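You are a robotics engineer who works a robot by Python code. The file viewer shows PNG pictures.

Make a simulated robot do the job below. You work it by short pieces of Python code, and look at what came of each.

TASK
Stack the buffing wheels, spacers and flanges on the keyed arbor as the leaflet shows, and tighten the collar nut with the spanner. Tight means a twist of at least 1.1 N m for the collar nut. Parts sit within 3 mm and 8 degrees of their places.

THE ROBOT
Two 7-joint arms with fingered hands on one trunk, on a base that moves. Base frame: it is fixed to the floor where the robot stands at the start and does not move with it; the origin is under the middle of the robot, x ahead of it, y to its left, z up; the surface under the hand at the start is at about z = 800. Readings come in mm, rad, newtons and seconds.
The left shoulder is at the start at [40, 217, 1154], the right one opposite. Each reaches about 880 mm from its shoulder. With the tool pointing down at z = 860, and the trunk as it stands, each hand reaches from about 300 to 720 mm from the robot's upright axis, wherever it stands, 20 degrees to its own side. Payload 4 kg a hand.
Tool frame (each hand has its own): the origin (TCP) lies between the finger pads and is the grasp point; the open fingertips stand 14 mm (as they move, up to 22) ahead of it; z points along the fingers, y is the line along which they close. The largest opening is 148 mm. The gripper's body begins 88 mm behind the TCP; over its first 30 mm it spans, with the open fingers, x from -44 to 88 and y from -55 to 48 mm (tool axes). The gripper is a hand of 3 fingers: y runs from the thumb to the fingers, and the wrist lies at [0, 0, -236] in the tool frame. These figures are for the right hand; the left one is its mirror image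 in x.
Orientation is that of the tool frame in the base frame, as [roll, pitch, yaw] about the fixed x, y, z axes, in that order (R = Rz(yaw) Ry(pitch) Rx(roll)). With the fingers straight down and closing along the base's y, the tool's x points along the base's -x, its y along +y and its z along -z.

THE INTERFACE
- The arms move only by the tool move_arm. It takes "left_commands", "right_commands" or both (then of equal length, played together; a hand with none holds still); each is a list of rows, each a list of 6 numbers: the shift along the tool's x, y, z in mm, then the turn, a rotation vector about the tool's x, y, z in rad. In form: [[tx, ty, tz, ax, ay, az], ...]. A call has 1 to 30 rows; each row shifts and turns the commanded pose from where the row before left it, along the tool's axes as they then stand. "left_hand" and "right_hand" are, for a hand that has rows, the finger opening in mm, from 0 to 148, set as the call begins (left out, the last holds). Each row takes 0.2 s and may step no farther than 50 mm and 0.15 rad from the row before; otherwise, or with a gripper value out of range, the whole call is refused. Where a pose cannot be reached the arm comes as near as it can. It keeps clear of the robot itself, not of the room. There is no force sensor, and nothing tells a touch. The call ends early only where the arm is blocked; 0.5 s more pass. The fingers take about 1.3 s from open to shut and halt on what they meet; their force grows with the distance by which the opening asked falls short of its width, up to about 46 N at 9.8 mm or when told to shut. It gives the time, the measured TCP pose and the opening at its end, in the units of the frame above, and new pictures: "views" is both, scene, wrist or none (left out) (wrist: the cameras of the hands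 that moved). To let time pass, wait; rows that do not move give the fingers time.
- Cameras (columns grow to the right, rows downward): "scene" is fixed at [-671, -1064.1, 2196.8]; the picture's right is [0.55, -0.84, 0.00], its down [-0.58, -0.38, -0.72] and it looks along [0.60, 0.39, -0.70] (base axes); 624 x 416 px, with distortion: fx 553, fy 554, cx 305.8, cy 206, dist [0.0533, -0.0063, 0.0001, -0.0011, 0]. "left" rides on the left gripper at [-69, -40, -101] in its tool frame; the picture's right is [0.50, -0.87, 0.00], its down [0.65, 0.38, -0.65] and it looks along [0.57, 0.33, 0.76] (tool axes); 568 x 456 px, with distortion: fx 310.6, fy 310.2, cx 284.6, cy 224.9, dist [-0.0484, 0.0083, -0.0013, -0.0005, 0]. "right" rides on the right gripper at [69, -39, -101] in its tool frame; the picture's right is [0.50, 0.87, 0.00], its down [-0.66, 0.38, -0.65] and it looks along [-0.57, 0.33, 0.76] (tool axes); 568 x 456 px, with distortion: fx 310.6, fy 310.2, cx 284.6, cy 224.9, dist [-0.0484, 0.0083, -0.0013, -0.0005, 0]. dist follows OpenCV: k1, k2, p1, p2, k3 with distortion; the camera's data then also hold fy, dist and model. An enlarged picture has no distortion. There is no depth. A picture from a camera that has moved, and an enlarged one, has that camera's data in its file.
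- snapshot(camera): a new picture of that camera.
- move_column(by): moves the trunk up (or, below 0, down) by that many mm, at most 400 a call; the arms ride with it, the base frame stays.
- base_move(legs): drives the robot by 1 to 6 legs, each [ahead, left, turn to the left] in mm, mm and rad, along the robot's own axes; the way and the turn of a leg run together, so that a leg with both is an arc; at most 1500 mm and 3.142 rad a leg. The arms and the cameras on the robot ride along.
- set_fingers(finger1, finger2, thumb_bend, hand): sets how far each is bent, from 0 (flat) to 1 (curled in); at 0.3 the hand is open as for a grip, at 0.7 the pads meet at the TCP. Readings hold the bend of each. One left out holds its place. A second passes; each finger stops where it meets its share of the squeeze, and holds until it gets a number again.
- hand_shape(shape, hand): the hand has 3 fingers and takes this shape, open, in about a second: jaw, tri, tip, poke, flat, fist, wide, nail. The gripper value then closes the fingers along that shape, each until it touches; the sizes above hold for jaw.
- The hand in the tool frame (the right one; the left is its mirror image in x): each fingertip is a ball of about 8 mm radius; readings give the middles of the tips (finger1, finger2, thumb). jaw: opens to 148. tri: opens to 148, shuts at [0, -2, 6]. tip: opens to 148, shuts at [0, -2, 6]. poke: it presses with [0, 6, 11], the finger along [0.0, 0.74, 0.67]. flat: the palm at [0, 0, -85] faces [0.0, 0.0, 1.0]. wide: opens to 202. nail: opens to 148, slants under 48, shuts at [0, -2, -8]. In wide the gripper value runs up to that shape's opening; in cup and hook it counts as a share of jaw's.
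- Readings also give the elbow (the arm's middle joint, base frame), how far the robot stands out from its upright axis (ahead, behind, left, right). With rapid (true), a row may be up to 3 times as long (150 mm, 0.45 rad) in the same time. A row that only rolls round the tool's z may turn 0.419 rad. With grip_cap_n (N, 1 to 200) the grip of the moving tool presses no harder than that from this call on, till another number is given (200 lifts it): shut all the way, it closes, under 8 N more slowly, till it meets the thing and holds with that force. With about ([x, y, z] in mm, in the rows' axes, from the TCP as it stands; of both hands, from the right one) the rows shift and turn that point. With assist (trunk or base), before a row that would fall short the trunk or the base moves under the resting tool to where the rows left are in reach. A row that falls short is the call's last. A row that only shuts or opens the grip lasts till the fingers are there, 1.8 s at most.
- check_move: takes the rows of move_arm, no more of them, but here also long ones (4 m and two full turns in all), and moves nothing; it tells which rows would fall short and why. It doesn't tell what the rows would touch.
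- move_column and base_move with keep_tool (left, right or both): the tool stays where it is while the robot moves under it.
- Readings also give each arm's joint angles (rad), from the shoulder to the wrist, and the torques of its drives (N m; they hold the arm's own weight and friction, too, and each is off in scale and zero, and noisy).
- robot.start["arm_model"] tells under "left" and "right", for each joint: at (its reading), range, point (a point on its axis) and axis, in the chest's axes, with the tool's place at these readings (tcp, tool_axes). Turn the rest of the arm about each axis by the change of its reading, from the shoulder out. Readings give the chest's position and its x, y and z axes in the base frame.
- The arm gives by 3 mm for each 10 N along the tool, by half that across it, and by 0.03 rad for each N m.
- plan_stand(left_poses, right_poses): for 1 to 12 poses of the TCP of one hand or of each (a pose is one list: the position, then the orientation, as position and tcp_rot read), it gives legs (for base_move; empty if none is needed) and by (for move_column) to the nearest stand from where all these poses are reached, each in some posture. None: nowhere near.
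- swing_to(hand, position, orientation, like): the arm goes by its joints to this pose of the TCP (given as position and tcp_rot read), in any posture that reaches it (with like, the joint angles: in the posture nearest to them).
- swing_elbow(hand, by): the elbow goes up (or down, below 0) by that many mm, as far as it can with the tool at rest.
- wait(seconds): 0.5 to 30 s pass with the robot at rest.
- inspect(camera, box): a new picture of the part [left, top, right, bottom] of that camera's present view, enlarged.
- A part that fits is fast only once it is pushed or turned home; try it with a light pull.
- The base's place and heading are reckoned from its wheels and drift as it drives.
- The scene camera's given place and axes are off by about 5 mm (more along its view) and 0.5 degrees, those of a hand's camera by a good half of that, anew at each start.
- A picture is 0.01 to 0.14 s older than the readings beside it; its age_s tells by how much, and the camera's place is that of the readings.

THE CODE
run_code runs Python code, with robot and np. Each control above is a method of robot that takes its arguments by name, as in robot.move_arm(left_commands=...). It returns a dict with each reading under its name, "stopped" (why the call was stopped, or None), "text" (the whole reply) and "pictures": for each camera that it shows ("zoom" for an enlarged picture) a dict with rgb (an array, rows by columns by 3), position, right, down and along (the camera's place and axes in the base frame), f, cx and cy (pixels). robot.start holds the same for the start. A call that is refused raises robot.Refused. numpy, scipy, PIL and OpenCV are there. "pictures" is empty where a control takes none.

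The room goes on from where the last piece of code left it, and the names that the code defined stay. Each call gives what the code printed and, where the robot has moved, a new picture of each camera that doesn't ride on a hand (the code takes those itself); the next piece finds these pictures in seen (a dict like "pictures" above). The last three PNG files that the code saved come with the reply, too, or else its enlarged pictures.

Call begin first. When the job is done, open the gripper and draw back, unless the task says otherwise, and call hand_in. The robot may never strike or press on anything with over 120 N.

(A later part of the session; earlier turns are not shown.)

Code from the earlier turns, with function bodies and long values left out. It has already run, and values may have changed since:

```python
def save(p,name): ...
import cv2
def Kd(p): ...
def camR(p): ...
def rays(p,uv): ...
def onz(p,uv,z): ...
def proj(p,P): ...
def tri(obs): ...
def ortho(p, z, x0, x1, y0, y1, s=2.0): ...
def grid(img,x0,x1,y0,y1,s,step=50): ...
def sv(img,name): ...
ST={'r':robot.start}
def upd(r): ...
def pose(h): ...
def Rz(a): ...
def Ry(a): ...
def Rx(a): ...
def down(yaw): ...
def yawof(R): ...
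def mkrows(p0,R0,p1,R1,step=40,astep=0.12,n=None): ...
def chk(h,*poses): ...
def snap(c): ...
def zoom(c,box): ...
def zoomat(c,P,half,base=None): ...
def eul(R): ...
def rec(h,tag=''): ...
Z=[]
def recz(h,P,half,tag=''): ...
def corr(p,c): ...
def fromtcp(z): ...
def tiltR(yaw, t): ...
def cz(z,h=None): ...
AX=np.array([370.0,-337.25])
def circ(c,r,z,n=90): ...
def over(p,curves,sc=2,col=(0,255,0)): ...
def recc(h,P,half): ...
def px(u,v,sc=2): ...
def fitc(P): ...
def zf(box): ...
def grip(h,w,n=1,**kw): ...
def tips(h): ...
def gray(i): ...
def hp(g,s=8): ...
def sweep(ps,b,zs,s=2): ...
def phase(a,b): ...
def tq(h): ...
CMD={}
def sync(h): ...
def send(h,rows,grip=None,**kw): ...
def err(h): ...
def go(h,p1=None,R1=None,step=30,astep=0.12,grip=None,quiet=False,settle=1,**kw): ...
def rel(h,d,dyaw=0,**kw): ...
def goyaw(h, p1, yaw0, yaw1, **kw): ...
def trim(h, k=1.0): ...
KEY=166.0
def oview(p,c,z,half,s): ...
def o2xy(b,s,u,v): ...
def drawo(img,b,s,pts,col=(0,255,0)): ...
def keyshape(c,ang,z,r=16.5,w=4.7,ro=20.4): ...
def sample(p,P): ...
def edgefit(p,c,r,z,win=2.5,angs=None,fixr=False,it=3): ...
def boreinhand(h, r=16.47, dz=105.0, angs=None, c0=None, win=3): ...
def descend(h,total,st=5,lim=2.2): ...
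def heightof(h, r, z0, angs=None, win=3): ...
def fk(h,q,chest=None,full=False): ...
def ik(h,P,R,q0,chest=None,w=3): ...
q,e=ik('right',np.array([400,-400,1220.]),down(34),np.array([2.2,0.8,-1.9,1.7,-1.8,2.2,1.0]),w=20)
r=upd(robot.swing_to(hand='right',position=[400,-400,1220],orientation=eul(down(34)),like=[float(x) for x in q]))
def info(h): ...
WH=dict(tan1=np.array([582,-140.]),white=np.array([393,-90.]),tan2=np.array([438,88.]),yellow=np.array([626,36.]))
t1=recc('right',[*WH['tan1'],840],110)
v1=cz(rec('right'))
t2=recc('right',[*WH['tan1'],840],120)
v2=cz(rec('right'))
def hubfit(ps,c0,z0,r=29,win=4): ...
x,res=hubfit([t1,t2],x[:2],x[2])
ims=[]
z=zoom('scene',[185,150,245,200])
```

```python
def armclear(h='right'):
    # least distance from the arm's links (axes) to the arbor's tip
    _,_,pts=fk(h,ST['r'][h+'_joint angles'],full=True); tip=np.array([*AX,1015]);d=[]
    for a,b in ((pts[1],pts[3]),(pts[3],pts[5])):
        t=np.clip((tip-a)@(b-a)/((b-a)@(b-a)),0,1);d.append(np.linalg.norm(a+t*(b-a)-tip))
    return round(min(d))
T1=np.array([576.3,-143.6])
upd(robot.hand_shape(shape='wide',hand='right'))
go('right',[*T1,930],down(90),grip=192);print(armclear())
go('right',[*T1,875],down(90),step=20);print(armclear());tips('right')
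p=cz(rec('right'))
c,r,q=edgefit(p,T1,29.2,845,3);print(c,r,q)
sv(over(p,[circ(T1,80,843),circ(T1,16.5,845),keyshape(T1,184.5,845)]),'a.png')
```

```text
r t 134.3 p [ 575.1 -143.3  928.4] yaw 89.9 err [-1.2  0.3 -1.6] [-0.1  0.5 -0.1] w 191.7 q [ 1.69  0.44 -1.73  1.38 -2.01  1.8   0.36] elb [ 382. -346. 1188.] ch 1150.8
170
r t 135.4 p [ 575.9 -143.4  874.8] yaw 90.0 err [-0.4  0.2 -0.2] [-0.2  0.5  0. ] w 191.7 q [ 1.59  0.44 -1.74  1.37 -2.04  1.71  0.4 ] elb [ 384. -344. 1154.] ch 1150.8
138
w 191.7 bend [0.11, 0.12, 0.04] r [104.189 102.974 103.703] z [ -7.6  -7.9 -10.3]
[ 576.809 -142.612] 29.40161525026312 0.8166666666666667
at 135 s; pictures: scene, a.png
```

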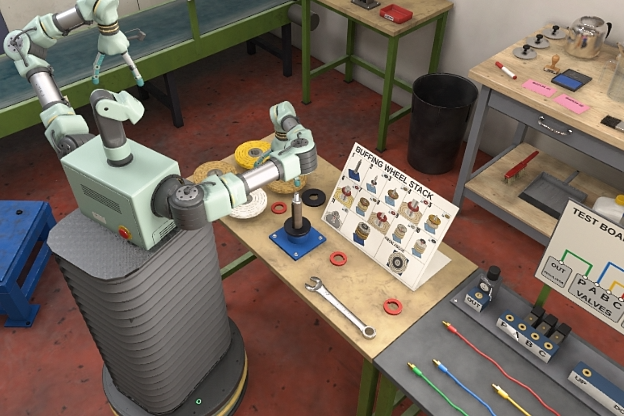

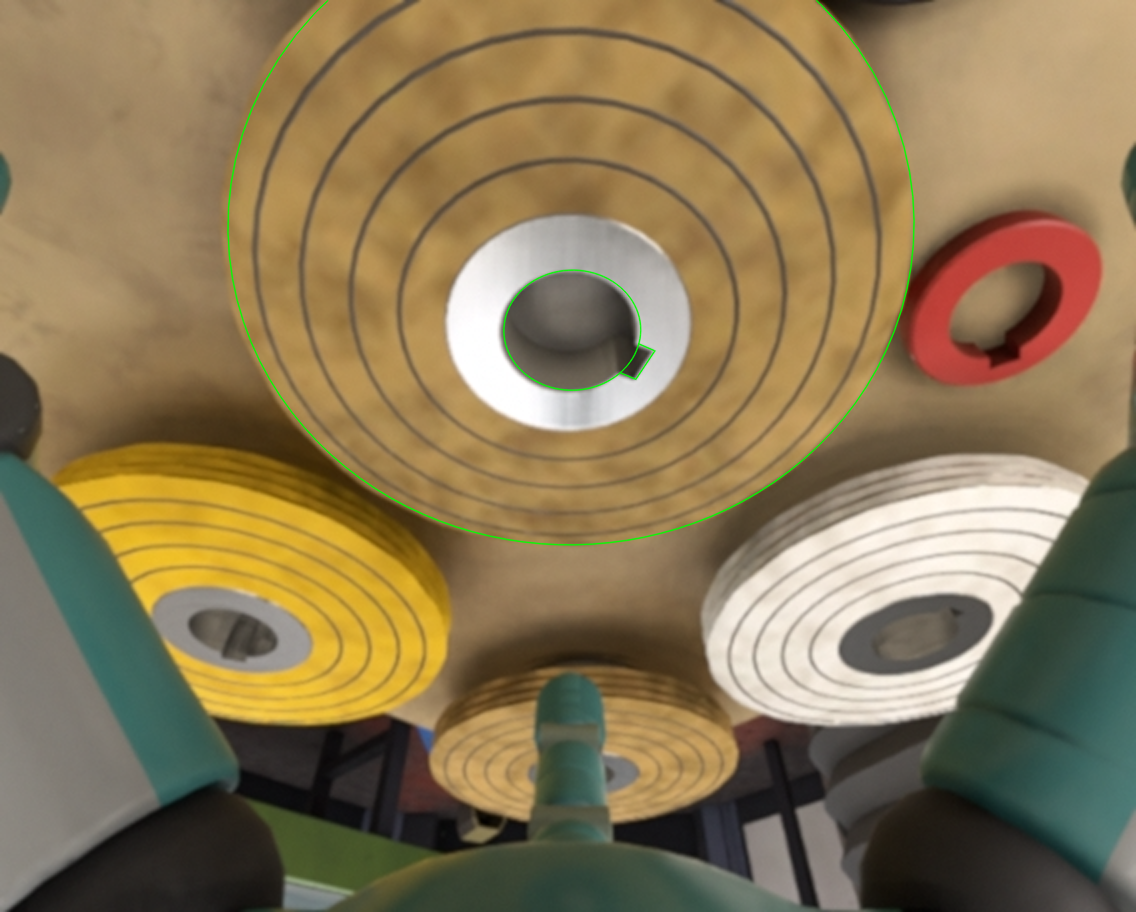

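```python
upd(robot.swing_elbow(hand='right',by=45));info('right');print(armclear())
T1=np.array([576.8,-143.0])
go('right',[*T1,836.5],down(90),step=12);print(armclear())
grip('right',172);tips('right')
grip('right',140,grip_cap_n=35);grip('right',140,2);tips('right');info('right')
save(snap('right'),'a.png')
rel('right',[0,0,24],step=6);tips('right')
save(snap('right'),'b.png')
```

```text
r t 136.6 p [ 576.3 -143.1  875. ] yaw 90.0 err [-0.   0.5 -0. ] [-0.2  0.2  0. ] w 191.7 q [ 1.73  0.4  -2.01  1.37 -1.76  1.48  0.47] elb [ 387. -334. 1197.] ch 1150.5
178
r t 137.9 p [ 575.2 -141.5  837.6] yaw 90.0 err [-1.6  1.5  1.1] [-0.   0.5  0. ] w 191.7 q [ 1.66  0.39 -2.01  1.34 -1.79  1.42  0.5 ] elb [ 389. -329. 1172.] ch 1150.6
154
w 170.2 bend [0.2, 0.21, 0.17] r [93.317 93.249 92.9  ] z [-0.9 -1.4 -0.6]
w 147.3 bend [0.28, 0.3, 0.31] r [85.773 82.074 85.502] z [2.8 4.  3.1]
r t 140.9 p [ 575.3 -141.1  838.1] yaw 89.8 err [-1.5  1.9  1.6] [-0.1 -0.  -0.2] w 147.3 q [ 1.66  0.39 -2.01  1.35 -1.8   1.41  0.51] elb [ 387. -329. 1171.] ch 1150.6
r t 142.2 p [ 576.4 -142.3  860.5] yaw 90.0 err [-0.4  0.7 -0. ] [0.1 0.2 0. ] w 147.0 q [ 1.7   0.39 -2.    1.36 -1.78  1.45  0.48] elb [ 383. -334. 1186.] ch 1150.6
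w 147.0 bend [0.28, 0.3, 0.32] r [85.773 82.074 85.601] z [2.8 4.  3.1]
at 142 s; pictures: scene, a.png, b.png
```

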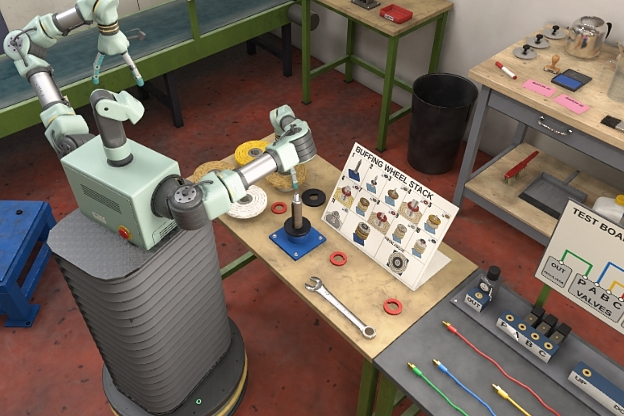

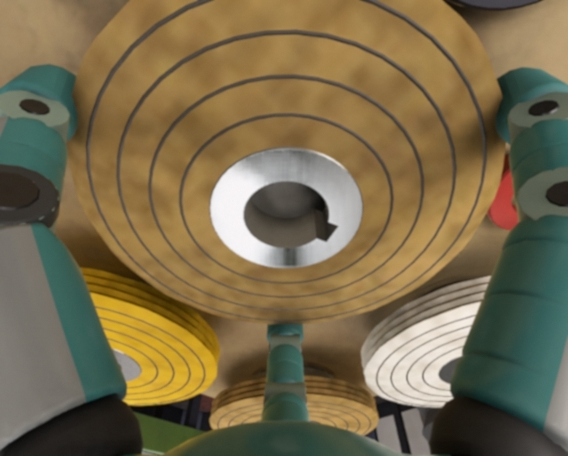

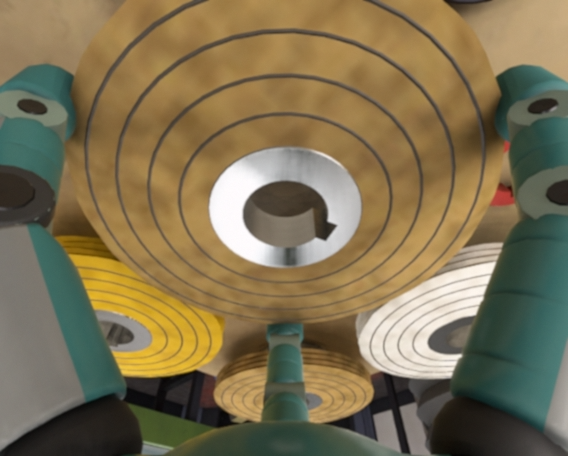

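```python
def keyfit(h,c,z,a0,span=12):
    best=[]
    A=np.arange(a0-span,a0+span+.01,0.25)
    for ang in A:
        a=np.radians(ang);u=np.array([np.cos(a),np.sin(a)]);v=np.array([-u[1],u[0]])
        rr=np.linspace(16.8,19.8,10);ww=np.linspace(-4,4,12);sc=0
        pin=np.r_[[c+r*u+4.3*v for r in rr],[c+r*u-4.3*v for r in rr]]
        pout=np.r_[[c+r*u+5.1*v for r in rr],[c+r*u-5.1*v for r in rr]]
        I=sample(h,np.c_[np.r_[pin,pout],np.full(40,z)])
        best.append(np.sqrt(np.linalg.norm(I[:20]-I[20:],axis=1)).mean())
    best=cv2.GaussianBlur(np.array(best).reshape(1,-1),(0,0),2).ravel()
    return A[best.argmax()]
def look(dz,tip=False,name='a.png',half=75,a0=KEY):
    p,_=pose('right');h=recc('right',p+[0,0,5],half)
    c,zt,q=boreinhand(h,dz=dz)
    c,zt,q=boreinhand(h,dz=h['position'][2]-zt,c0=c,win=1.2)
    ka=keyfit(h,c,zt,a0)
    print('bore',c,'top',round(zt,1),'dz',round(h['position'][2]-zt,1),'q',round(q,2),'key',ka,'off tcp',c-p[:2])
    cs=[circ(c,16.47,zt),keyshape(c,ka,zt)];ct=None
    if tip:
        ct,rt,qt=edgefit(h,AX,6.25,1015,2.0);print('tip',ct,round(rt,2),round(qt,2),'tip-bore',ct-c)
        cs+=[circ(ct,6.25,1015)]
    else: cs+=[circ(AX,6.25,1015)]
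    sv(over(h,cs),name)
    return h,c,zt,ka,ct
rel('right',[0,0,200],step=25)
go('right',[*AX,1060],down(71.5),step=25)
rel('right',[0,0,-22],step=10)
h,c,zt,ka,ct=look(94)
```

```text
r t 144.7 p [ 576.9 -141.7 1060.5] yaw 90.0 err [0.1 1.3 0. ] [0.1 0.2 0. ] w 147.9 q [ 2.06  0.36 -2.01  1.27 -1.62  1.8   0.22] elb [ 356. -320. 1306.] ch 1153.8
r t 148.0 p [ 370.4 -335.4 1059.7] yaw 71.5 err [ 0.4  1.8 -0.3] [0.3 0.3 0. ] w 142.8 q [ 2.43  1.12 -2.14  2.11 -1.79  1.94  0.58] elb [ 172. -536. 1279.] ch 1152.7
r t 149.6 p [ 370.4 -336.6 1038.7] yaw 71.7 err [0.4 0.6 0.7] [0.3 0.3 0.2] w 147.8 q [ 2.38  1.14 -2.14  2.14 -1.82  1.89  0.62] elb [ 173. -537. 1269.] ch 1152.7
bore [ 370.121 -338.324] top 1046.2 dz 92.6 q 0.99 key 167.25 off tcp [-0.279 -1.724]
at 150 s; pictures: scene, a.png
```

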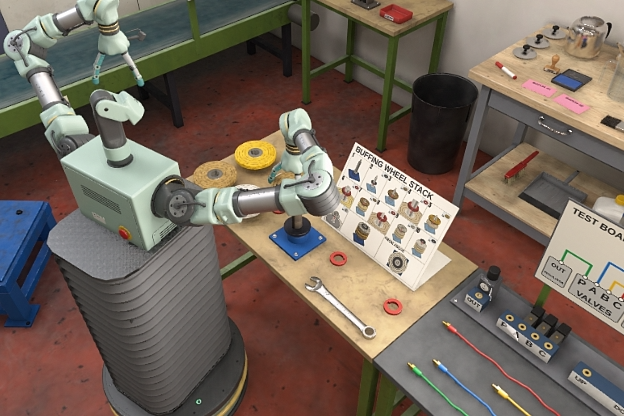

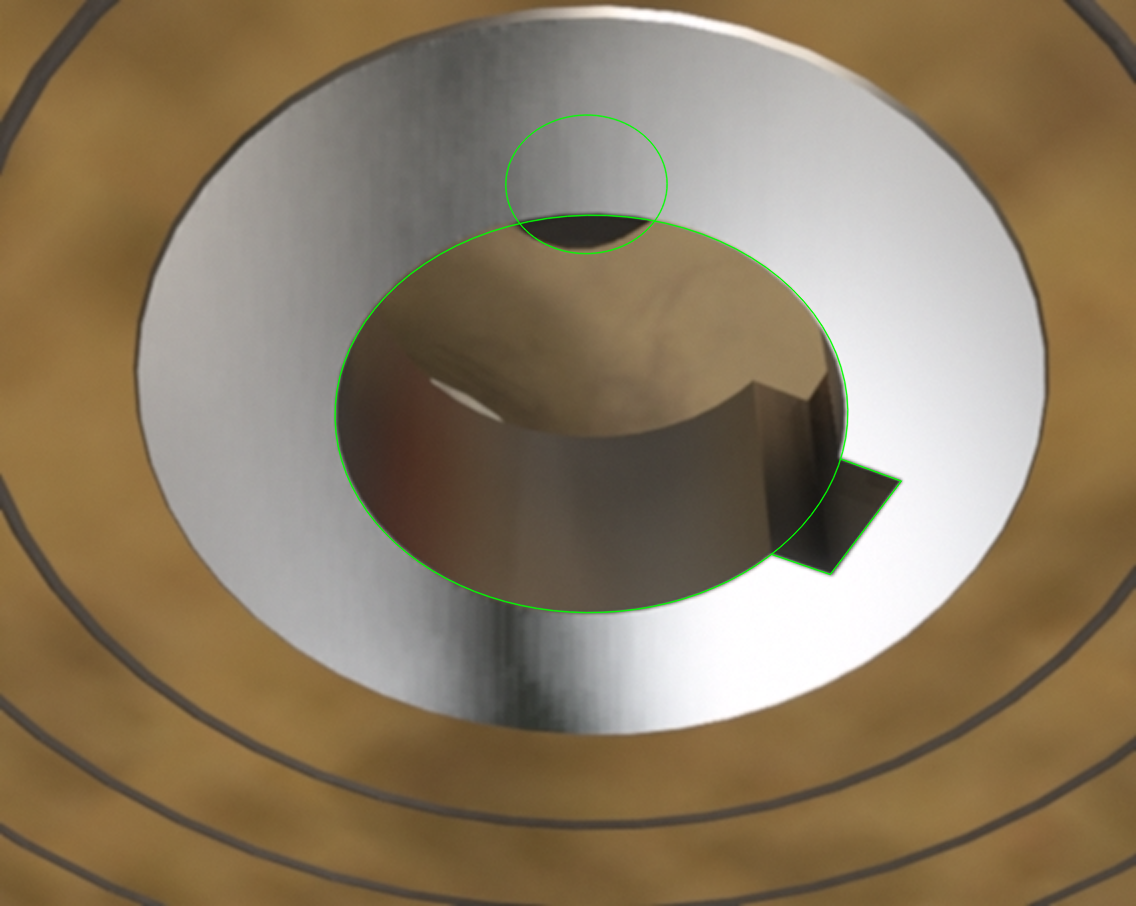

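```python
rel('right',[*(AX-c),0],dyaw=KEY-ka)
rel('right',[0,0,-31],step=8)
h,c,zt,ka,ct=look(92.6,tip=True)
```

```text
r t 150.2 p [ 369.8 -334.6 1038.5] yaw 70.3 err [-0.1  1.6  0.5] [0.2 0.3 0.1] w 147.8 q [ 2.38  1.14 -2.14  2.14 -1.81  1.89  0.64] elb [ 174. -535. 1271.] ch 1152.7
r t 151.5 p [ 368.7 -333.5 1008. ] yaw 70.3 err [-1.2  2.7  1. ] [0.3 0.2 0.1] w 147.7 q [ 2.3   1.16 -2.14  2.18 -1.85  1.82  0.7 ] elb [ 178. -540. 1256.] ch 1152.8
bore [ 368.532 -335.729] top 1017.3 dz 92.5 q 0.99 key 166.25 off tcp [-0.168 -2.229]
tip [ 369.745 -336.835] 6.27 1.0 tip-bore [ 1.213 -1.106]
at 152 s; pictures: scene, a.png
```

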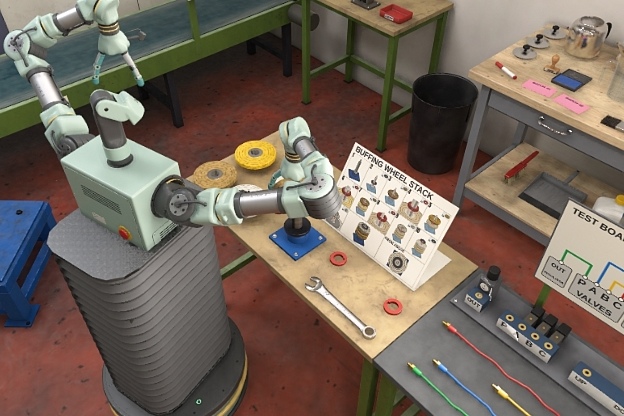

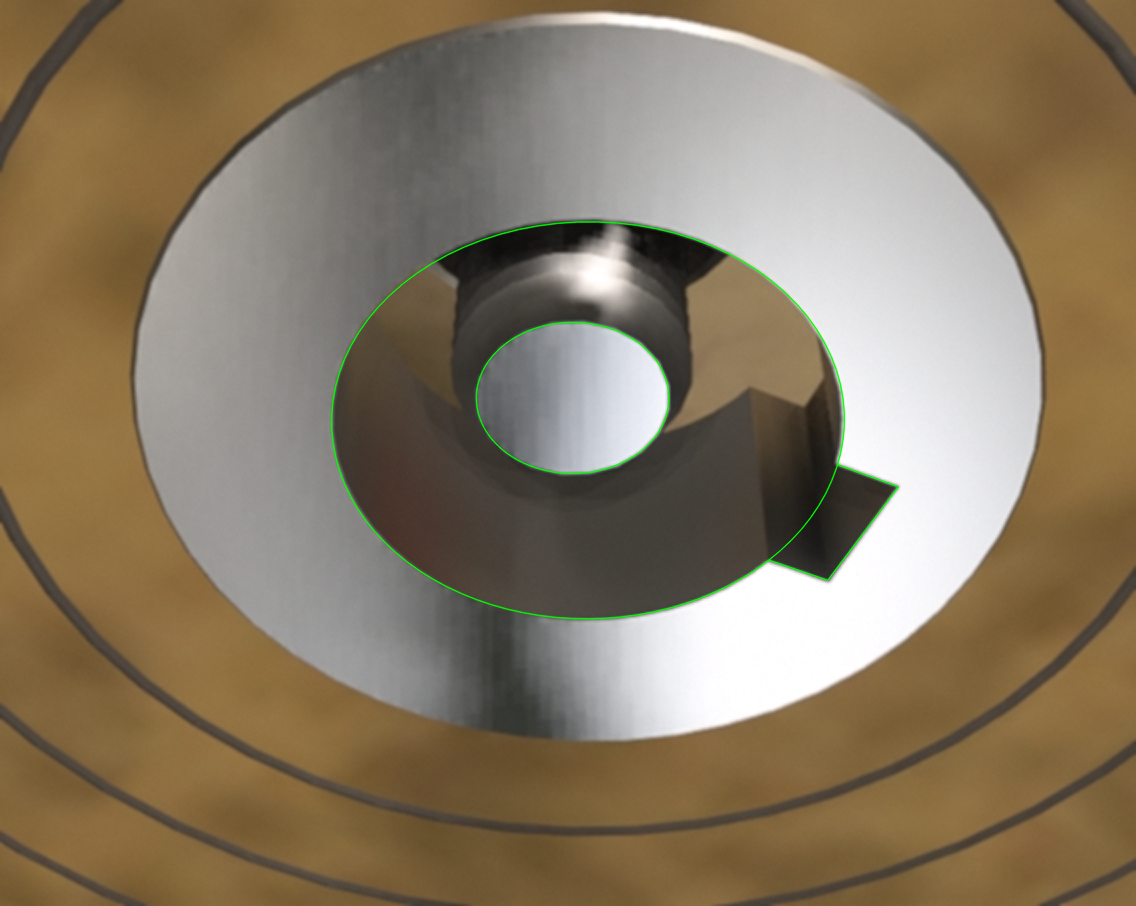

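```python
rel('right',[*(ct-c),-5])
h,c,zt,ka,ct=look(92.6,tip=True)
rel('right',[*(ct-c)*.7,0])
ok=descend('right',28,4,lim=3)
save(snap('right'),'b.png')
```

```text
r t 152.2 p [ 370.9 -335.5 1002.4] yaw 70.3 err [-0.2  1.8  0.4] [0.3 0.4 0. ] w 147.7 q [ 2.29  1.16 -2.15  2.18 -1.86  1.81  0.7 ] elb [ 177. -540. 1254.] ch 1152.7
bore [ 371.172 -336.23 ] top 1011.8 dz 92.5 q 1.0 key 166.0 off tcp [ 0.272 -0.73 ]
tip [ 370.716 -336.032] 6.25 0.99 tip-bore [-0.456  0.198]
r t 152.7 p [ 369.6 -335.9 1002.8] yaw 70.3 err [-1.2  1.2  0.8] [0.3 0.4 0. ] w 147.7 q [ 2.29  1.16 -2.15  2.18 -1.86  1.81  0.7 ] elb [ 182. -543. 1254.] ch 1152.7
998.0 [0.1 1.  1.2] [0.3 0.4 0. ] [10.9 -7.8  6.3 -1.8 -0.  -0.1  0. ] [3.3 4.1 4.3] 147.7
994.0 [0.8 0.5 1.7] [0.2 0.3 0. ] [10.7 -7.   6.2 -1.1  0.1 -0.2  0.1] [3.3 4.1 4.3] 147.7
990.0 [ 0.  -0.2  1. ] [0.2 0.3 0. ] [10.7 -7.2  6.1 -1.1  0.2 -0.1  0.1] [3.3 4.1 4.3] 147.8
986.0 [ 0.8 -0.2  0.9] [0.1 0.5 0. ] [10.9 -7.9  6.2 -1.1  0.  -0.2  0.1] [3.3 4.1 4.3] 147.7
982.0 [-0.2  0.8  0.3] [ 0.1  0.2 -0. ] [10.8 -6.9  6.  -0.5  0.6 -0.   0. ] [3.1 4.1 4.3] 147.8
978.0 [0.4 1.1 0.7] [ 0.1  0.2 -0. ] [11.  -6.9  6.  -1.1  0.3 -0.1  0. ] [3.1 4.1 4.3] 147.8
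974.0 [-0.1  1.6 -0.3] [ 0.1  0.2 -0. ] [10.7 -6.9  5.8 -0.2  0.7  0.1  0. ] [3.  4.1 4.3] 147.8
at 159 s; pictures: scene, a.png, b.png
```

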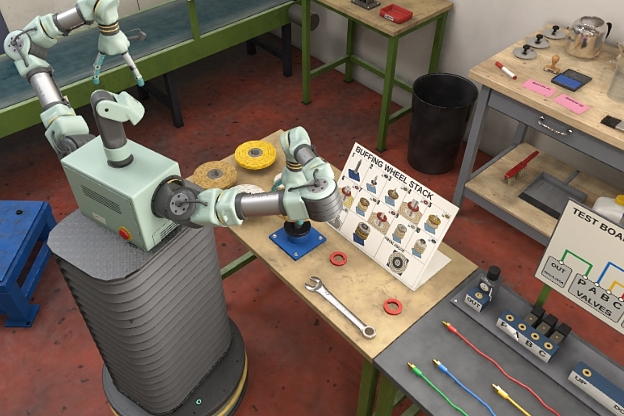

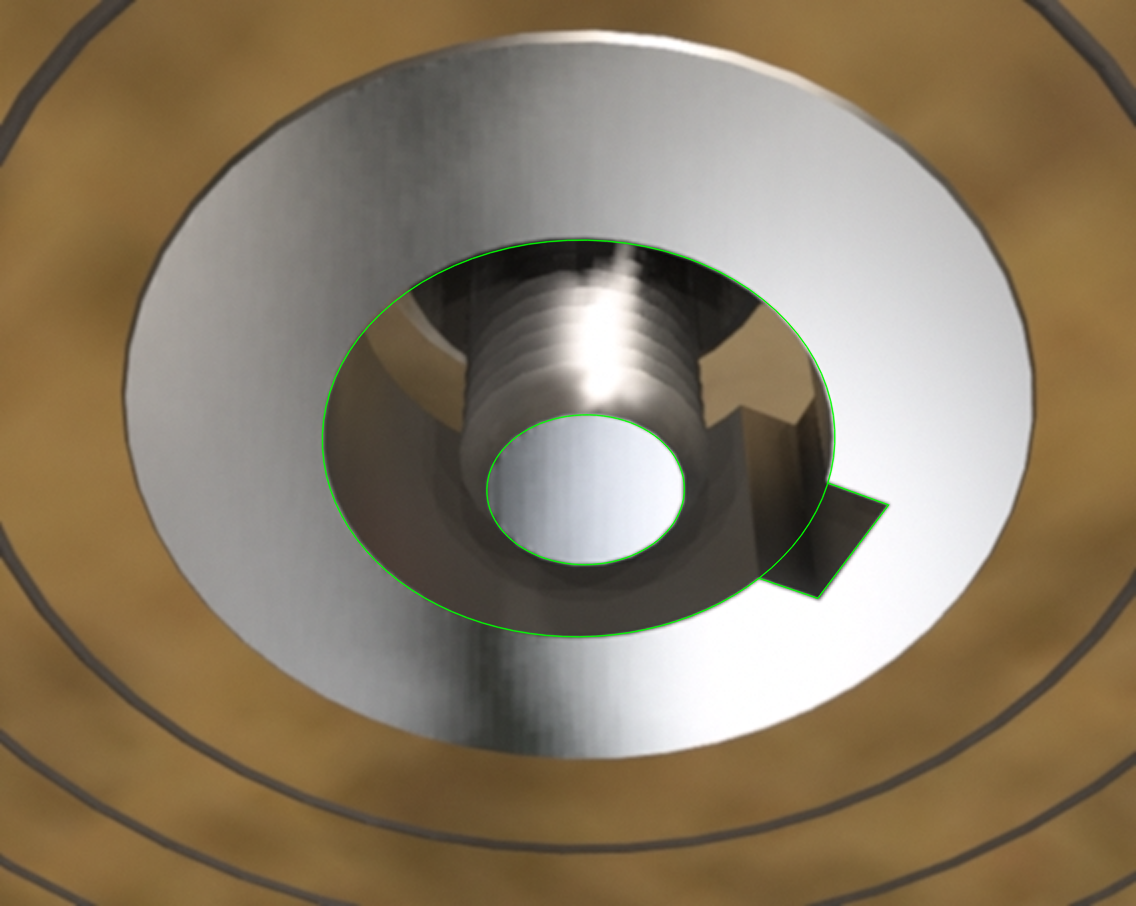

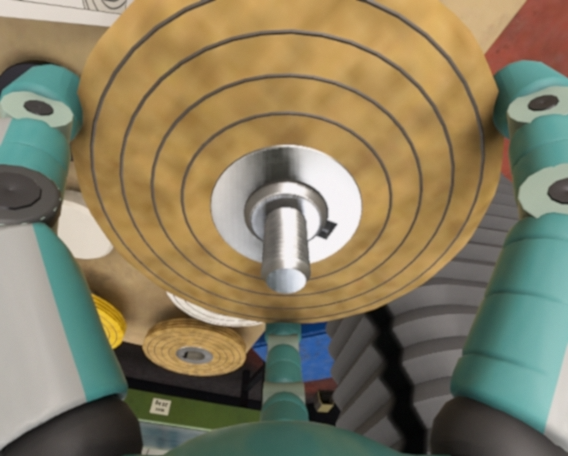

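```python
ok=descend('right',CMD['right'][0][2]-935,8,lim=3)
if ok:
    grip('right',178,3); tips('right')
    upd(robot.wait(seconds=0.5))
    h=recc('right',[*AX,890],110)
    print(heightof(h,29.3,890,angs=np.r_[-160:0:3]))
    sv(over(h,[circ(AX,29.3,890),circ(AX,80,888),circ(AX,16.47,890)]),'a.png')
    save(zoom('scene',[257,180,337,260]),'c.png')
```

```text
966.2 [-0.4  0.6  1.8] [ 0.1  0.2 -0. ] [10.6 -7.   5.7 -0.4  0.7 -0.   0.1] [3.  4.1 4.3] 147.7
958.4 [0.7 0.5 0.1] [ 0.1  0.2 -0. ] [11.1 -6.6  6.1 -0.9  0.2 -0.1 -0. ] [3.  4.1 4.3] 147.7
950.6 [0.2 0.4 1.7] [ 0.2  0.2 -0. ] [11.4 -6.3  5.9 -0.8  0.3  0.1 -0. ] [2.6 4.1 4.8] 147.7
942.8 [-0.3  0.   0.4] [ 0.2  0.2 -0. ] [11.1 -6.1  5.6 -0.3  0.3  0.1  0.1] [2.6 4.1 4.8] 147.1
935.0 [ 0.8  0.5 -0.4] [ 0.1  0.2 -0. ] [10.7 -6.4  5.8  0.2  0.6  0.1  0. ] [2.6 4.1 4.8] 147.0
w 177.5 bend [0.17, 0.17, 0.11] r [96.765 97.917 97.8  ] z [-4.  -3.6 -3.9]
(np.float64(889.7), np.float64(29.24), 0.81)
at 166 s; pictures: scene, a.png, c.png
```

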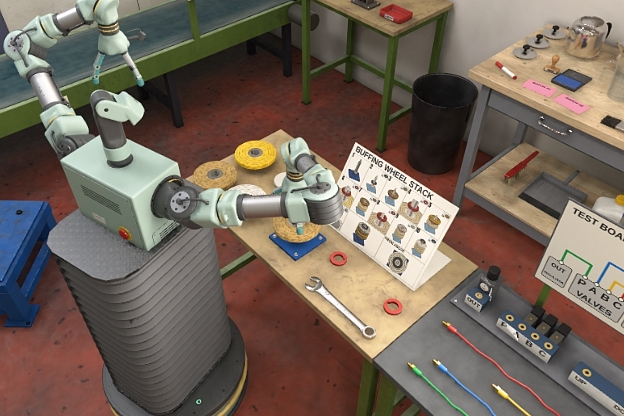

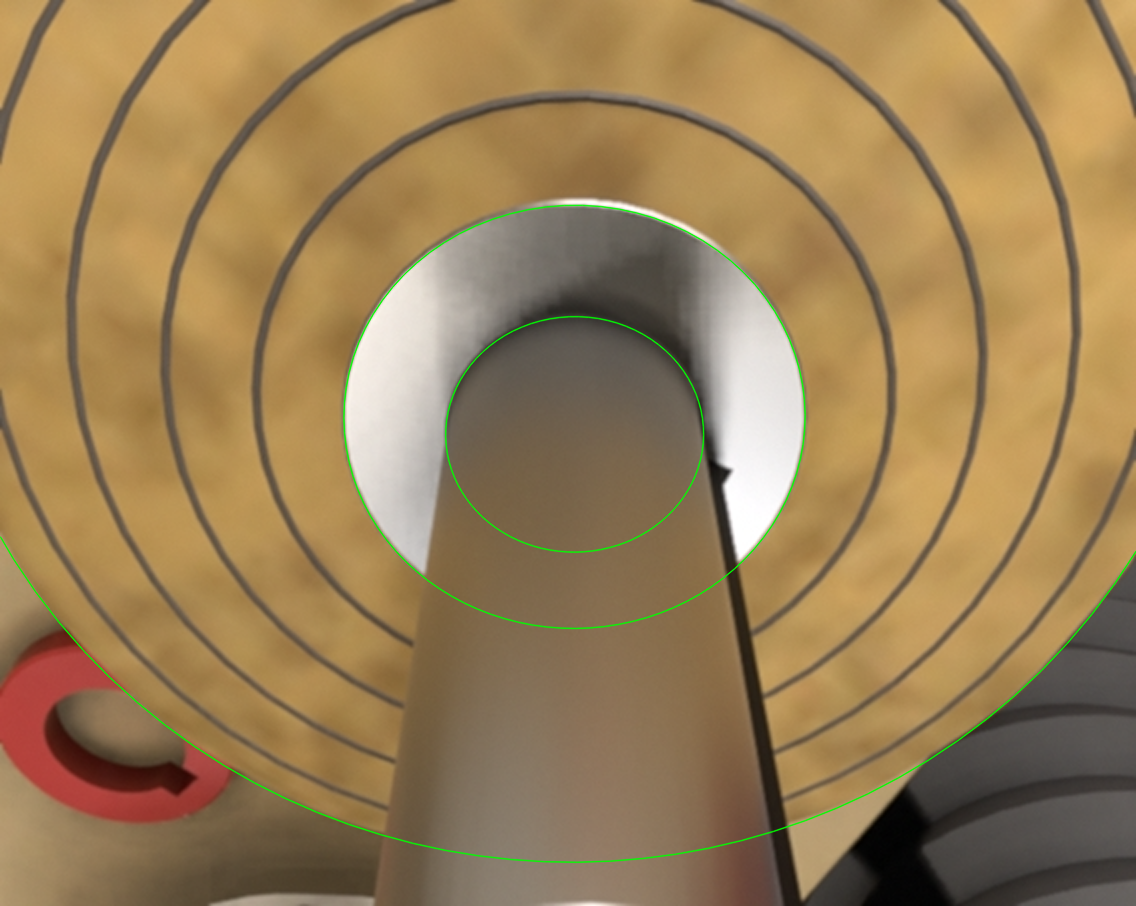

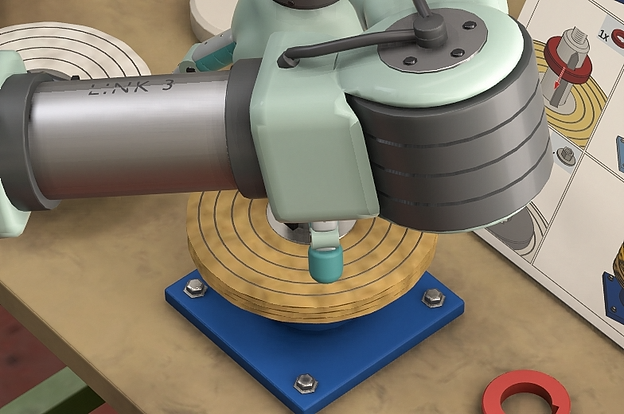

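```python
rel('right',[0,0,125],step=25)
upd(robot.hand_shape(shape='jaw',hand='right'))
S3=np.array([452,-202.])
go('right',[*S3,1060],down(148),grip=76)
upd(robot.swing_elbow(hand='right',by=30));info('right')
go('right',[*S3,930],down(148));print(armclear())
def lookpart(c0,z,a0,half=60,name='a.png',R=28,span=25):
    h=recc('right',[*c0,z],half)
    c,r,q=edgefit(h,c0,R,z,6,fixr=True);c,r,q=edgefit(h,c,16.47,z,2.5);ka=keyfit(h,c,z,a0,span)
    print('centre',c,'r',round(r,2),'q',round(q,2),'key',ka,'tcp',h['tcp'])
    sv(over(h,[circ(c,r,z),circ(c,R,z),keyshape(c,ka,z)]),name)
    return h,c,ka
h,c,ka=lookpart(S3,810,135)
```

```text
r t 167.6 p [ 370.7 -335.6 1060.3] yaw 70.2 err [-0.1  1.5  0.3] [ 0.2  0.3 -0. ] w 177.8 q [ 2.4   1.13 -2.1   2.1  -1.81  1.96  0.59] elb [ 173. -535. 1276.] ch 1151.3
r t 172.0 p [ 452.9 -200.8 1061.2] yaw 147.6 err [0.9 1.2 1.2] [-0.2  0.  -0.4] w 75.7 q [ 2.2   0.7  -1.99  1.88 -1.66  1.74 -0.48] elb [ 289. -430. 1318.] ch 1152.5
r t 172.8 p [ 451.  -200.5 1059.8] yaw 147.6 err [-1.   1.5 -0.2] [-0.2  0.  -0.4] w 75.7 q [ 2.3   0.65 -2.14  1.88 -1.53  1.61 -0.48] elb [ 279. -416. 1346.] ch 1151.5
r t 174.7 p [ 451.  -200.4  932.4] yaw 147.6 err [-1.   1.6  2.4] [-0.2  0.  -0.4] w 75.7 q [ 2.05  0.66 -2.21  1.98 -1.71  1.34 -0.23] elb [ 317. -420. 1281.] ch 1153.3
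206
centre [ 455.538 -200.212] r 16.44 q 0.94 key 145.25 tcp [ 451.  -200.4  932.4]
at 175 s; pictures: scene, a.png
```

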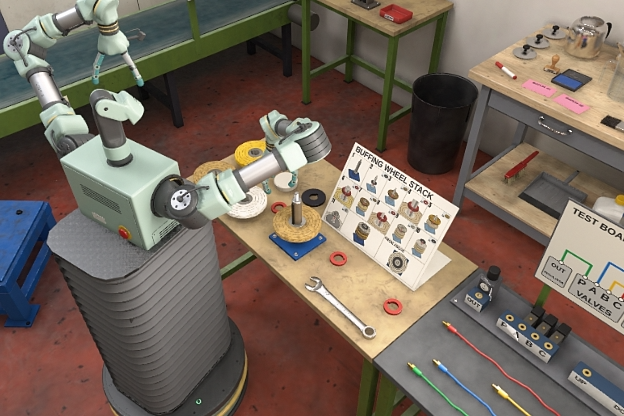

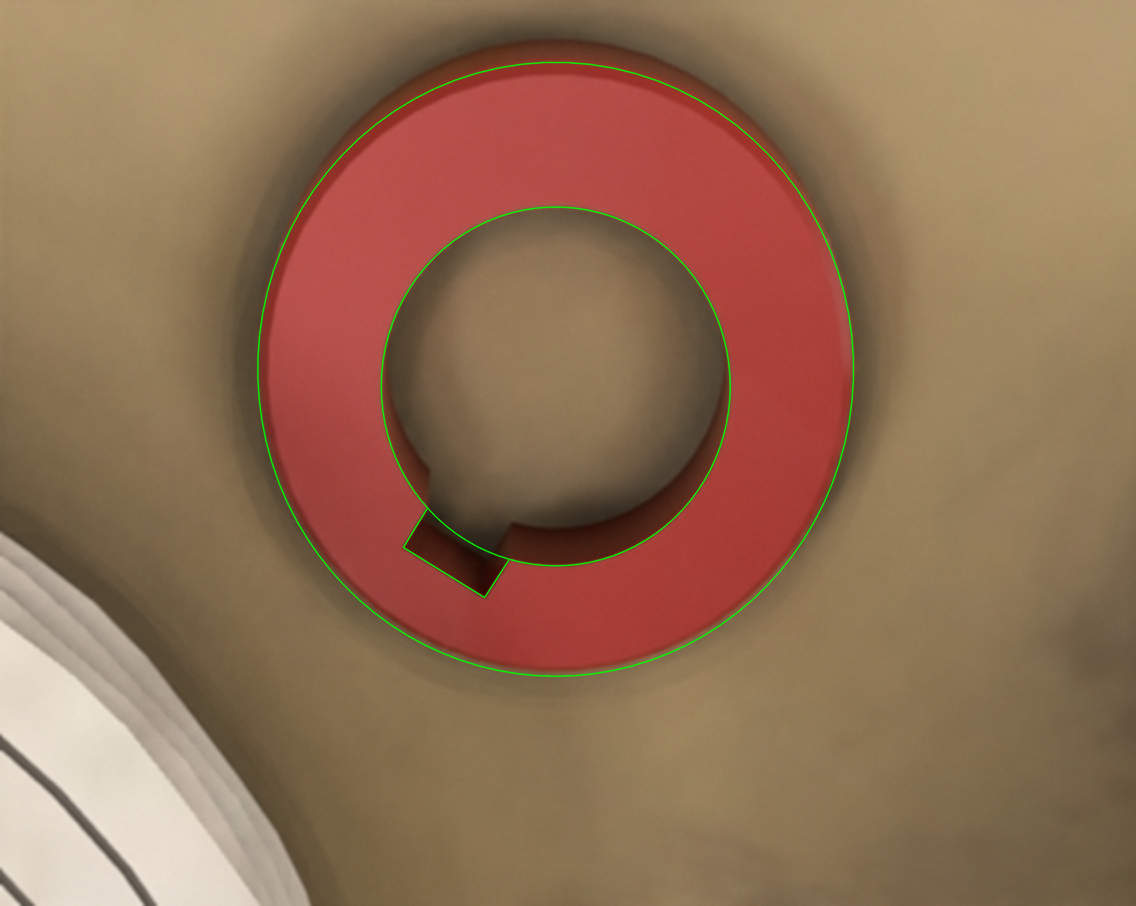

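```python
def gom(h,P,R=None,**kw):
    # go so that the measured place is P
    go(h,np.array(P,float)-err(h)[0],R,**kw)
def pickflat(c,yaw,w,z=815.0,cap=30):
    go('right',[*c,860],down(yaw),step=20);print('arm',armclear())
    go('right',[*(c-err('right')[0][:2]*.7),826],step=10)
    e=err('right')[0]; p=CMD['right'][0]
    go('right',[*(p[:2]+.6*(c-pose('right')[0][:2])),z-e[2]*.7],step=4)
    print('arm',armclear())
    save(snap('right'),'a.png')
    grip('right',w,grip_cap_n=cap);grip('right',w,2);tips('right')
    rel('right',[0,0,24],step=6);tips('right')
    save(snap('right'),'b.png')
pickflat(c,148,36); ka0=ka
```

```text
r t 175.9 p [ 456.4 -198.1  860.2] yaw 147.5 err [0.9 2.1 0.2] [-0.2  0.  -0.5] w 75.7 q [ 1.89  0.65 -2.21  1.95 -1.84  1.26 -0.15] elb [ 334. -418. 1230.] ch 1150.9
arm 151
r t 177.2 p [ 455.2 -200.2  826.9] yaw 147.6 err [0.3 1.5 0.9] [-0.2  0.  -0.4] w 75.7 q [ 1.81  0.64 -2.22  1.93 -1.9   1.22 -0.11] elb [ 344. -414. 1206.] ch 1150.9
r t 178.4 p [ 454.8 -202.3  815.3] yaw 147.6 err [-0.3 -0.6  0.9] [-0.2  0.  -0.4] w 75.7 q [ 1.78  0.64 -2.23  1.92 -1.92  1.2  -0.1 ] elb [ 345. -414. 1201.] ch 1150.9
arm 118
w 50.3 bend [0.57, 0.57, 0.57] r [34.132 33.236 30.8  ] z [5.3 4.7 5.5]
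r t 181.6 p [ 454.1 -201.8  839.2] yaw 147.6 err [-1.  -0.1  0.8] [-0.2  0.  -0.4] w 50.3 q [ 1.84  0.65 -2.22  1.95 -1.88  1.24 -0.13] elb [ 338. -417. 1216.] ch 1150.9
w 50.3 bend [0.57, 0.57, 0.57] r [34.132 33.236 30.8  ] z [5.3 4.7 5.5]
at 182 s; pictures: scene, a.png, b.png
```

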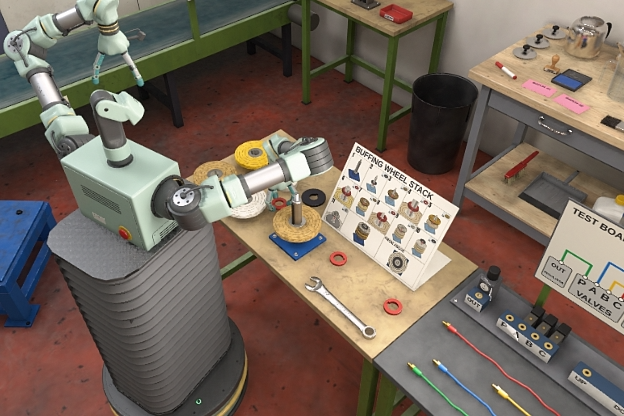

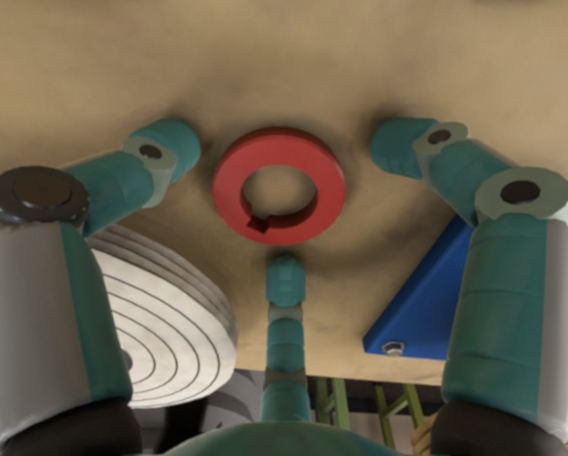

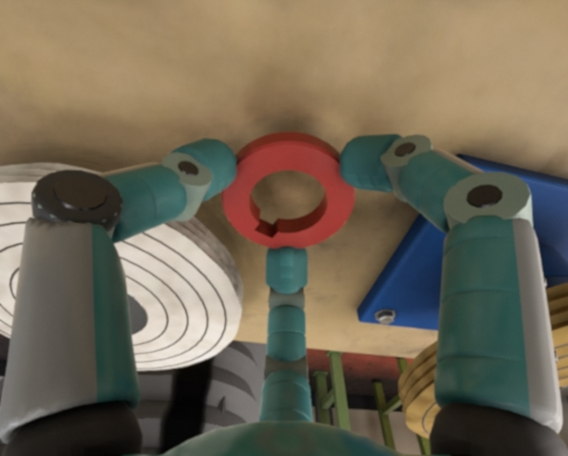

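```python
def approach(yaw0,yaw1,dz,thick):
    # from above the pick place to over the stud, the part's underside 6 mm above the shaft's top
    p=CMD['right'][0]; go('right',[p[0],p[1],1062],step=25)
    goyaw('right',[*AX,1062],yaw0,yaw1,step=25)
    rel('right',[0,0,-20],step=10)
    h,c,zt,ka,ct=look(dz)
    assert np.linalg.norm(AX-c)<6 and abs(KEY-ka)<9
    dz=h['position'][2]-zt
    rel('right',[*(AX-c),0],dyaw=KEY-ka)
    rel('right',[0,0,(998+thick)-zt],step=8)
    h,c,zt,ka,ct=look(dz,tip=True)
    rel('right',[*(ct-c)*.8,-4],dyaw=(KEY-ka)*.8)
    return look(dz,tip=True)
h,c,zt,ka,ct=approach(148,148+KEY-ka0,105,10)
```

```text
r t 183.9 p [ 457.6 -201.5 1060.9] yaw 147.6 err [ 2.5  0.2 -1.1] [-0.1 -0.  -0.4] w 50.6 q [ 2.27  0.66 -2.1   1.86 -1.57  1.65 -0.5 ] elb [ 282. -420. 1338.] ch 1152.4
r t 186.1 p [ 369.5 -335.3 1059.1] yaw 168.8 err [-0.5  1.9 -2.9] [0.1 0.2 0. ] w 50.5 q [ 2.46  1.11 -2.18  2.11 -1.77  1.91 -1.11] elb [ 170. -533. 1284.] ch 1152.1
r t 187.1 p [ 369.4 -337.8 1042.1] yaw 168.7 err [-0.6 -0.6  0.1] [ 0.1  0.2 -0.1] w 50.5 q [ 2.42  1.13 -2.19  2.14 -1.79  1.87 -1.08] elb [ 167. -536. 1277.] ch 1152.1
bore [ 368.997 -337.623] top 1038.5 dz 104.2 q 0.96 key 166.25 off tcp [-0.403  0.177]
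r t 187.9 p [ 370.4 -336.1 1042. ] yaw 168.7 err [-0.6  0.8 -0. ] [0.1 0.3 0.2] w 50.5 q [ 2.42  1.13 -2.18  2.13 -1.79  1.87 -1.08] elb [ 172. -538. 1273.] ch 1152.1
r t 189.6 p [ 370.4 -336.  1011.4] yaw 168.7 err [-0.6  0.9 -0.1] [0.1 0.3 0.2] w 50.5 q [ 2.35  1.15 -2.19  2.17 -1.83  1.8  -1.02] elb [ 177. -541. 1260.] ch 1152.1
bore [ 370.671 -336.634] top 1008.5 dz 104.2 q 0.96 key 166.25 off tcp [ 0.271 -0.634]
tip [ 371.242 -336.421] 6.24 0.84 tip-bore [0.571 0.214]
r t 190.2 p [ 370.3 -334.9 1009.3] yaw 168.1 err [-1.2  1.8  1.8] [ 0.1  0.3 -0.2] w 50.5 q [ 2.34  1.14 -2.19  2.17 -1.83  1.79 -1.  ] elb [ 180. -537. 1263.] ch 1152.0
bore [ 364.959 -338.592] top 998.8 dz 111.3 q 0.44 key 164.75 off tcp [-5.341 -3.692]
tip [ 368.794 -336.926] 6.26 0.85 tip-bore [3.834 1.667]
at 190 s; pictures: scene, a.png
```

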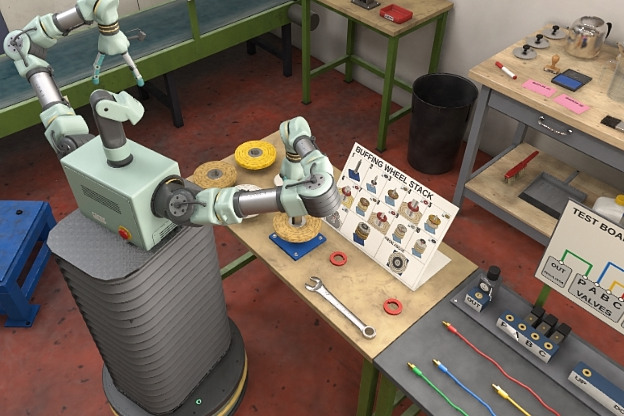

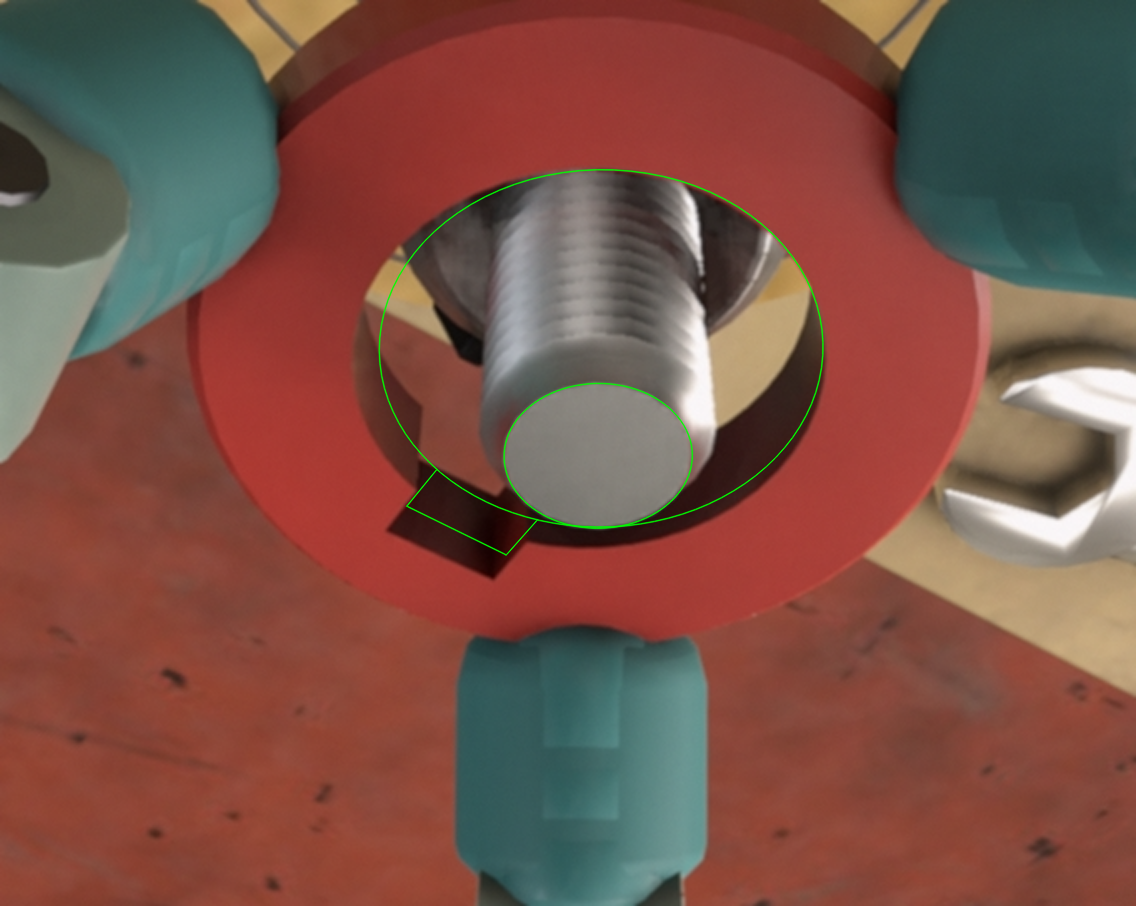

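```python
HELD={}
def look(dz=None,tip=False,name='a.png',half=75,a0=KEY):
    p,_=pose('right');h=recc('right',p+[0,0,5],half)
    if dz is not None:
        c,zt,q=boreinhand(h,dz=dz)
        c,zt,q=boreinhand(h,dz=h['position'][2]-zt,c0=c,win=1.2)
        HELD['c']=camR(h).T@(np.array([*c,zt])-h['position'])
    else:
        P=h['position']+camR(h)@HELD['c'];zt=P[2]
        c,r,q=edgefit(h,P[:2],16.47,zt,0.9,fixr=True); print(' slip',c-P[:2],end=' ')
    ka=keyfit(h,c,zt,a0)
    print('bore',c,'top',round(zt,1),'dz',round(h['position'][2]-zt,1),'q',round(q,2),'key',ka,'off tcp',c-p[:2])
    cs=[circ(c,16.47,zt),keyshape(c,ka,zt)];ct=None
    if tip:
        ct,rt,qt=edgefit(h,AX,6.25,1015,2.0);ct,rt,qt=edgefit(h,ct,6.25,1015,1.0)
        # the tip's distance from its known radius
        print('tip',ct,round(rt,2),round(qt,2),'tip-bore',ct-c)
        cs+=[circ(ct,6.25,1015)]
    else: cs+=[circ(AX,6.25,1015)]
    sv(over(h,cs),name)
    return h,c,zt,ka,ct
hp_=cz(Z[-3]);cc,zz,qq=boreinhand(hp_,dz=104.2);print(cc,zz,qq)
HELD['c']=camR(hp_).T@(np.array([*cc,zz])-hp_['position'])
h,c,zt,ka,ct=look(tip=True)
def approach(yaw0,yaw1,dz,thick):
    p=CMD['right'][0]; go('right',[p[0],p[1],1062],step=25)
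    goyaw('right',[*AX,1062],yaw0,yaw1,step=25)
    rel('right',[0,0,-20],step=10)
    h,c,zt,ka,ct=look(dz)
    assert np.linalg.norm(AX-c)<6 and abs(KEY-ka)<9
    rel('right',[*(AX-c),0],dyaw=KEY-ka)
    rel('right',[0,0,(998+thick)-zt],step=8)
    h,c,zt,ka,ct=look(tip=True)
    assert np.linalg.norm(ct-c)<4
    rel('right',[*(ct-c)*.8,-4],dyaw=(KEY-ka)*.8)
    return look(tip=True)
if np.linalg.norm(ct-c)<1.3:
    rel('right',[*(ct-c)*.5,0])
    ok=descend('right',32,4,lim=3)
    save(snap('right'),'b.png')
```

```text
[ 368.966 -337.635] 1038.464710973584 0.9541284403669725
 slip [0.016 0.072] bore [ 368.813 -336.273] top 1006.1 dz 104.0 q 0.94 key 165.75 off tcp [-1.487 -1.373]
tip [ 368.794 -336.927] 6.26 0.85 tip-bore [-0.019 -0.654]
r t 190.8 p [ 372.7 -335.6 1008.8] yaw 168.2 err [1.2 1.4 1.3] [ 0.1  0.3 -0.1] w 50.5 q [ 2.34  1.14 -2.19  2.17 -1.83  1.79 -1.01] elb [ 180. -537. 1263.] ch 1152.1
1003.5 [-1.4  2.3  0.1] [ 0.1  0.3 -0.2] [10.4 -7.8  5.3 -1.4 -0.  -0.1  0.1] [5.2 4.7 5.5] 50.5
999.5 [-0.9  0.9  0.4] [ 0.1  0.3 -0.1] [10.6 -7.4  5.4 -1.9 -0.  -0.2 -0. ] [5.2 4.7 5.5] 50.5
995.5 [-0.3  1.1  1.8] [ 0.1  0.3 -0.1] [10.4 -7.6  5.7 -1.2 -0.  -0.2  0. ] [5.2 4.7 5.5] 50.5
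991.5 [ 0.6  0.7 -0. ] [ 0.1  0.3 -0.1] [10.6 -7.2  5.7 -1.3 -0.1 -0.2  0.1] [5.2 4.7 5.5] 50.5
987.5 [-1.   0.9  1.7] [ 0.1  0.3 -0.2] [10.6 -7.   5.5 -1.6 -0.  -0.2  0. ] [5.2 4.7 5.5] 50.5
983.5 [ 0.3  1.3 -0. ] [ 0.1  0.3 -0.2] [10.6 -6.9  5.4 -1.2 -0.  -0.2  0.1] [5.2 4.7 5.5] 50.5
979.5 [0.5 0.5 1.1] [ 0.1  0.3 -0.1] [11.  -7.2  5.6 -0.9 -0.   0.   0. ] [5.2 4.7 5.5] 50.5
975.5 [-0.5  0.2  0.5] [ 0.1  0.3 -0.1] [10.2 -6.8  5.6 -1.2  0.2 -0.1 -0. ] [5.2 4.8 5.5] 50.1
at 197 s; pictures: scene, a.png, b.png
```

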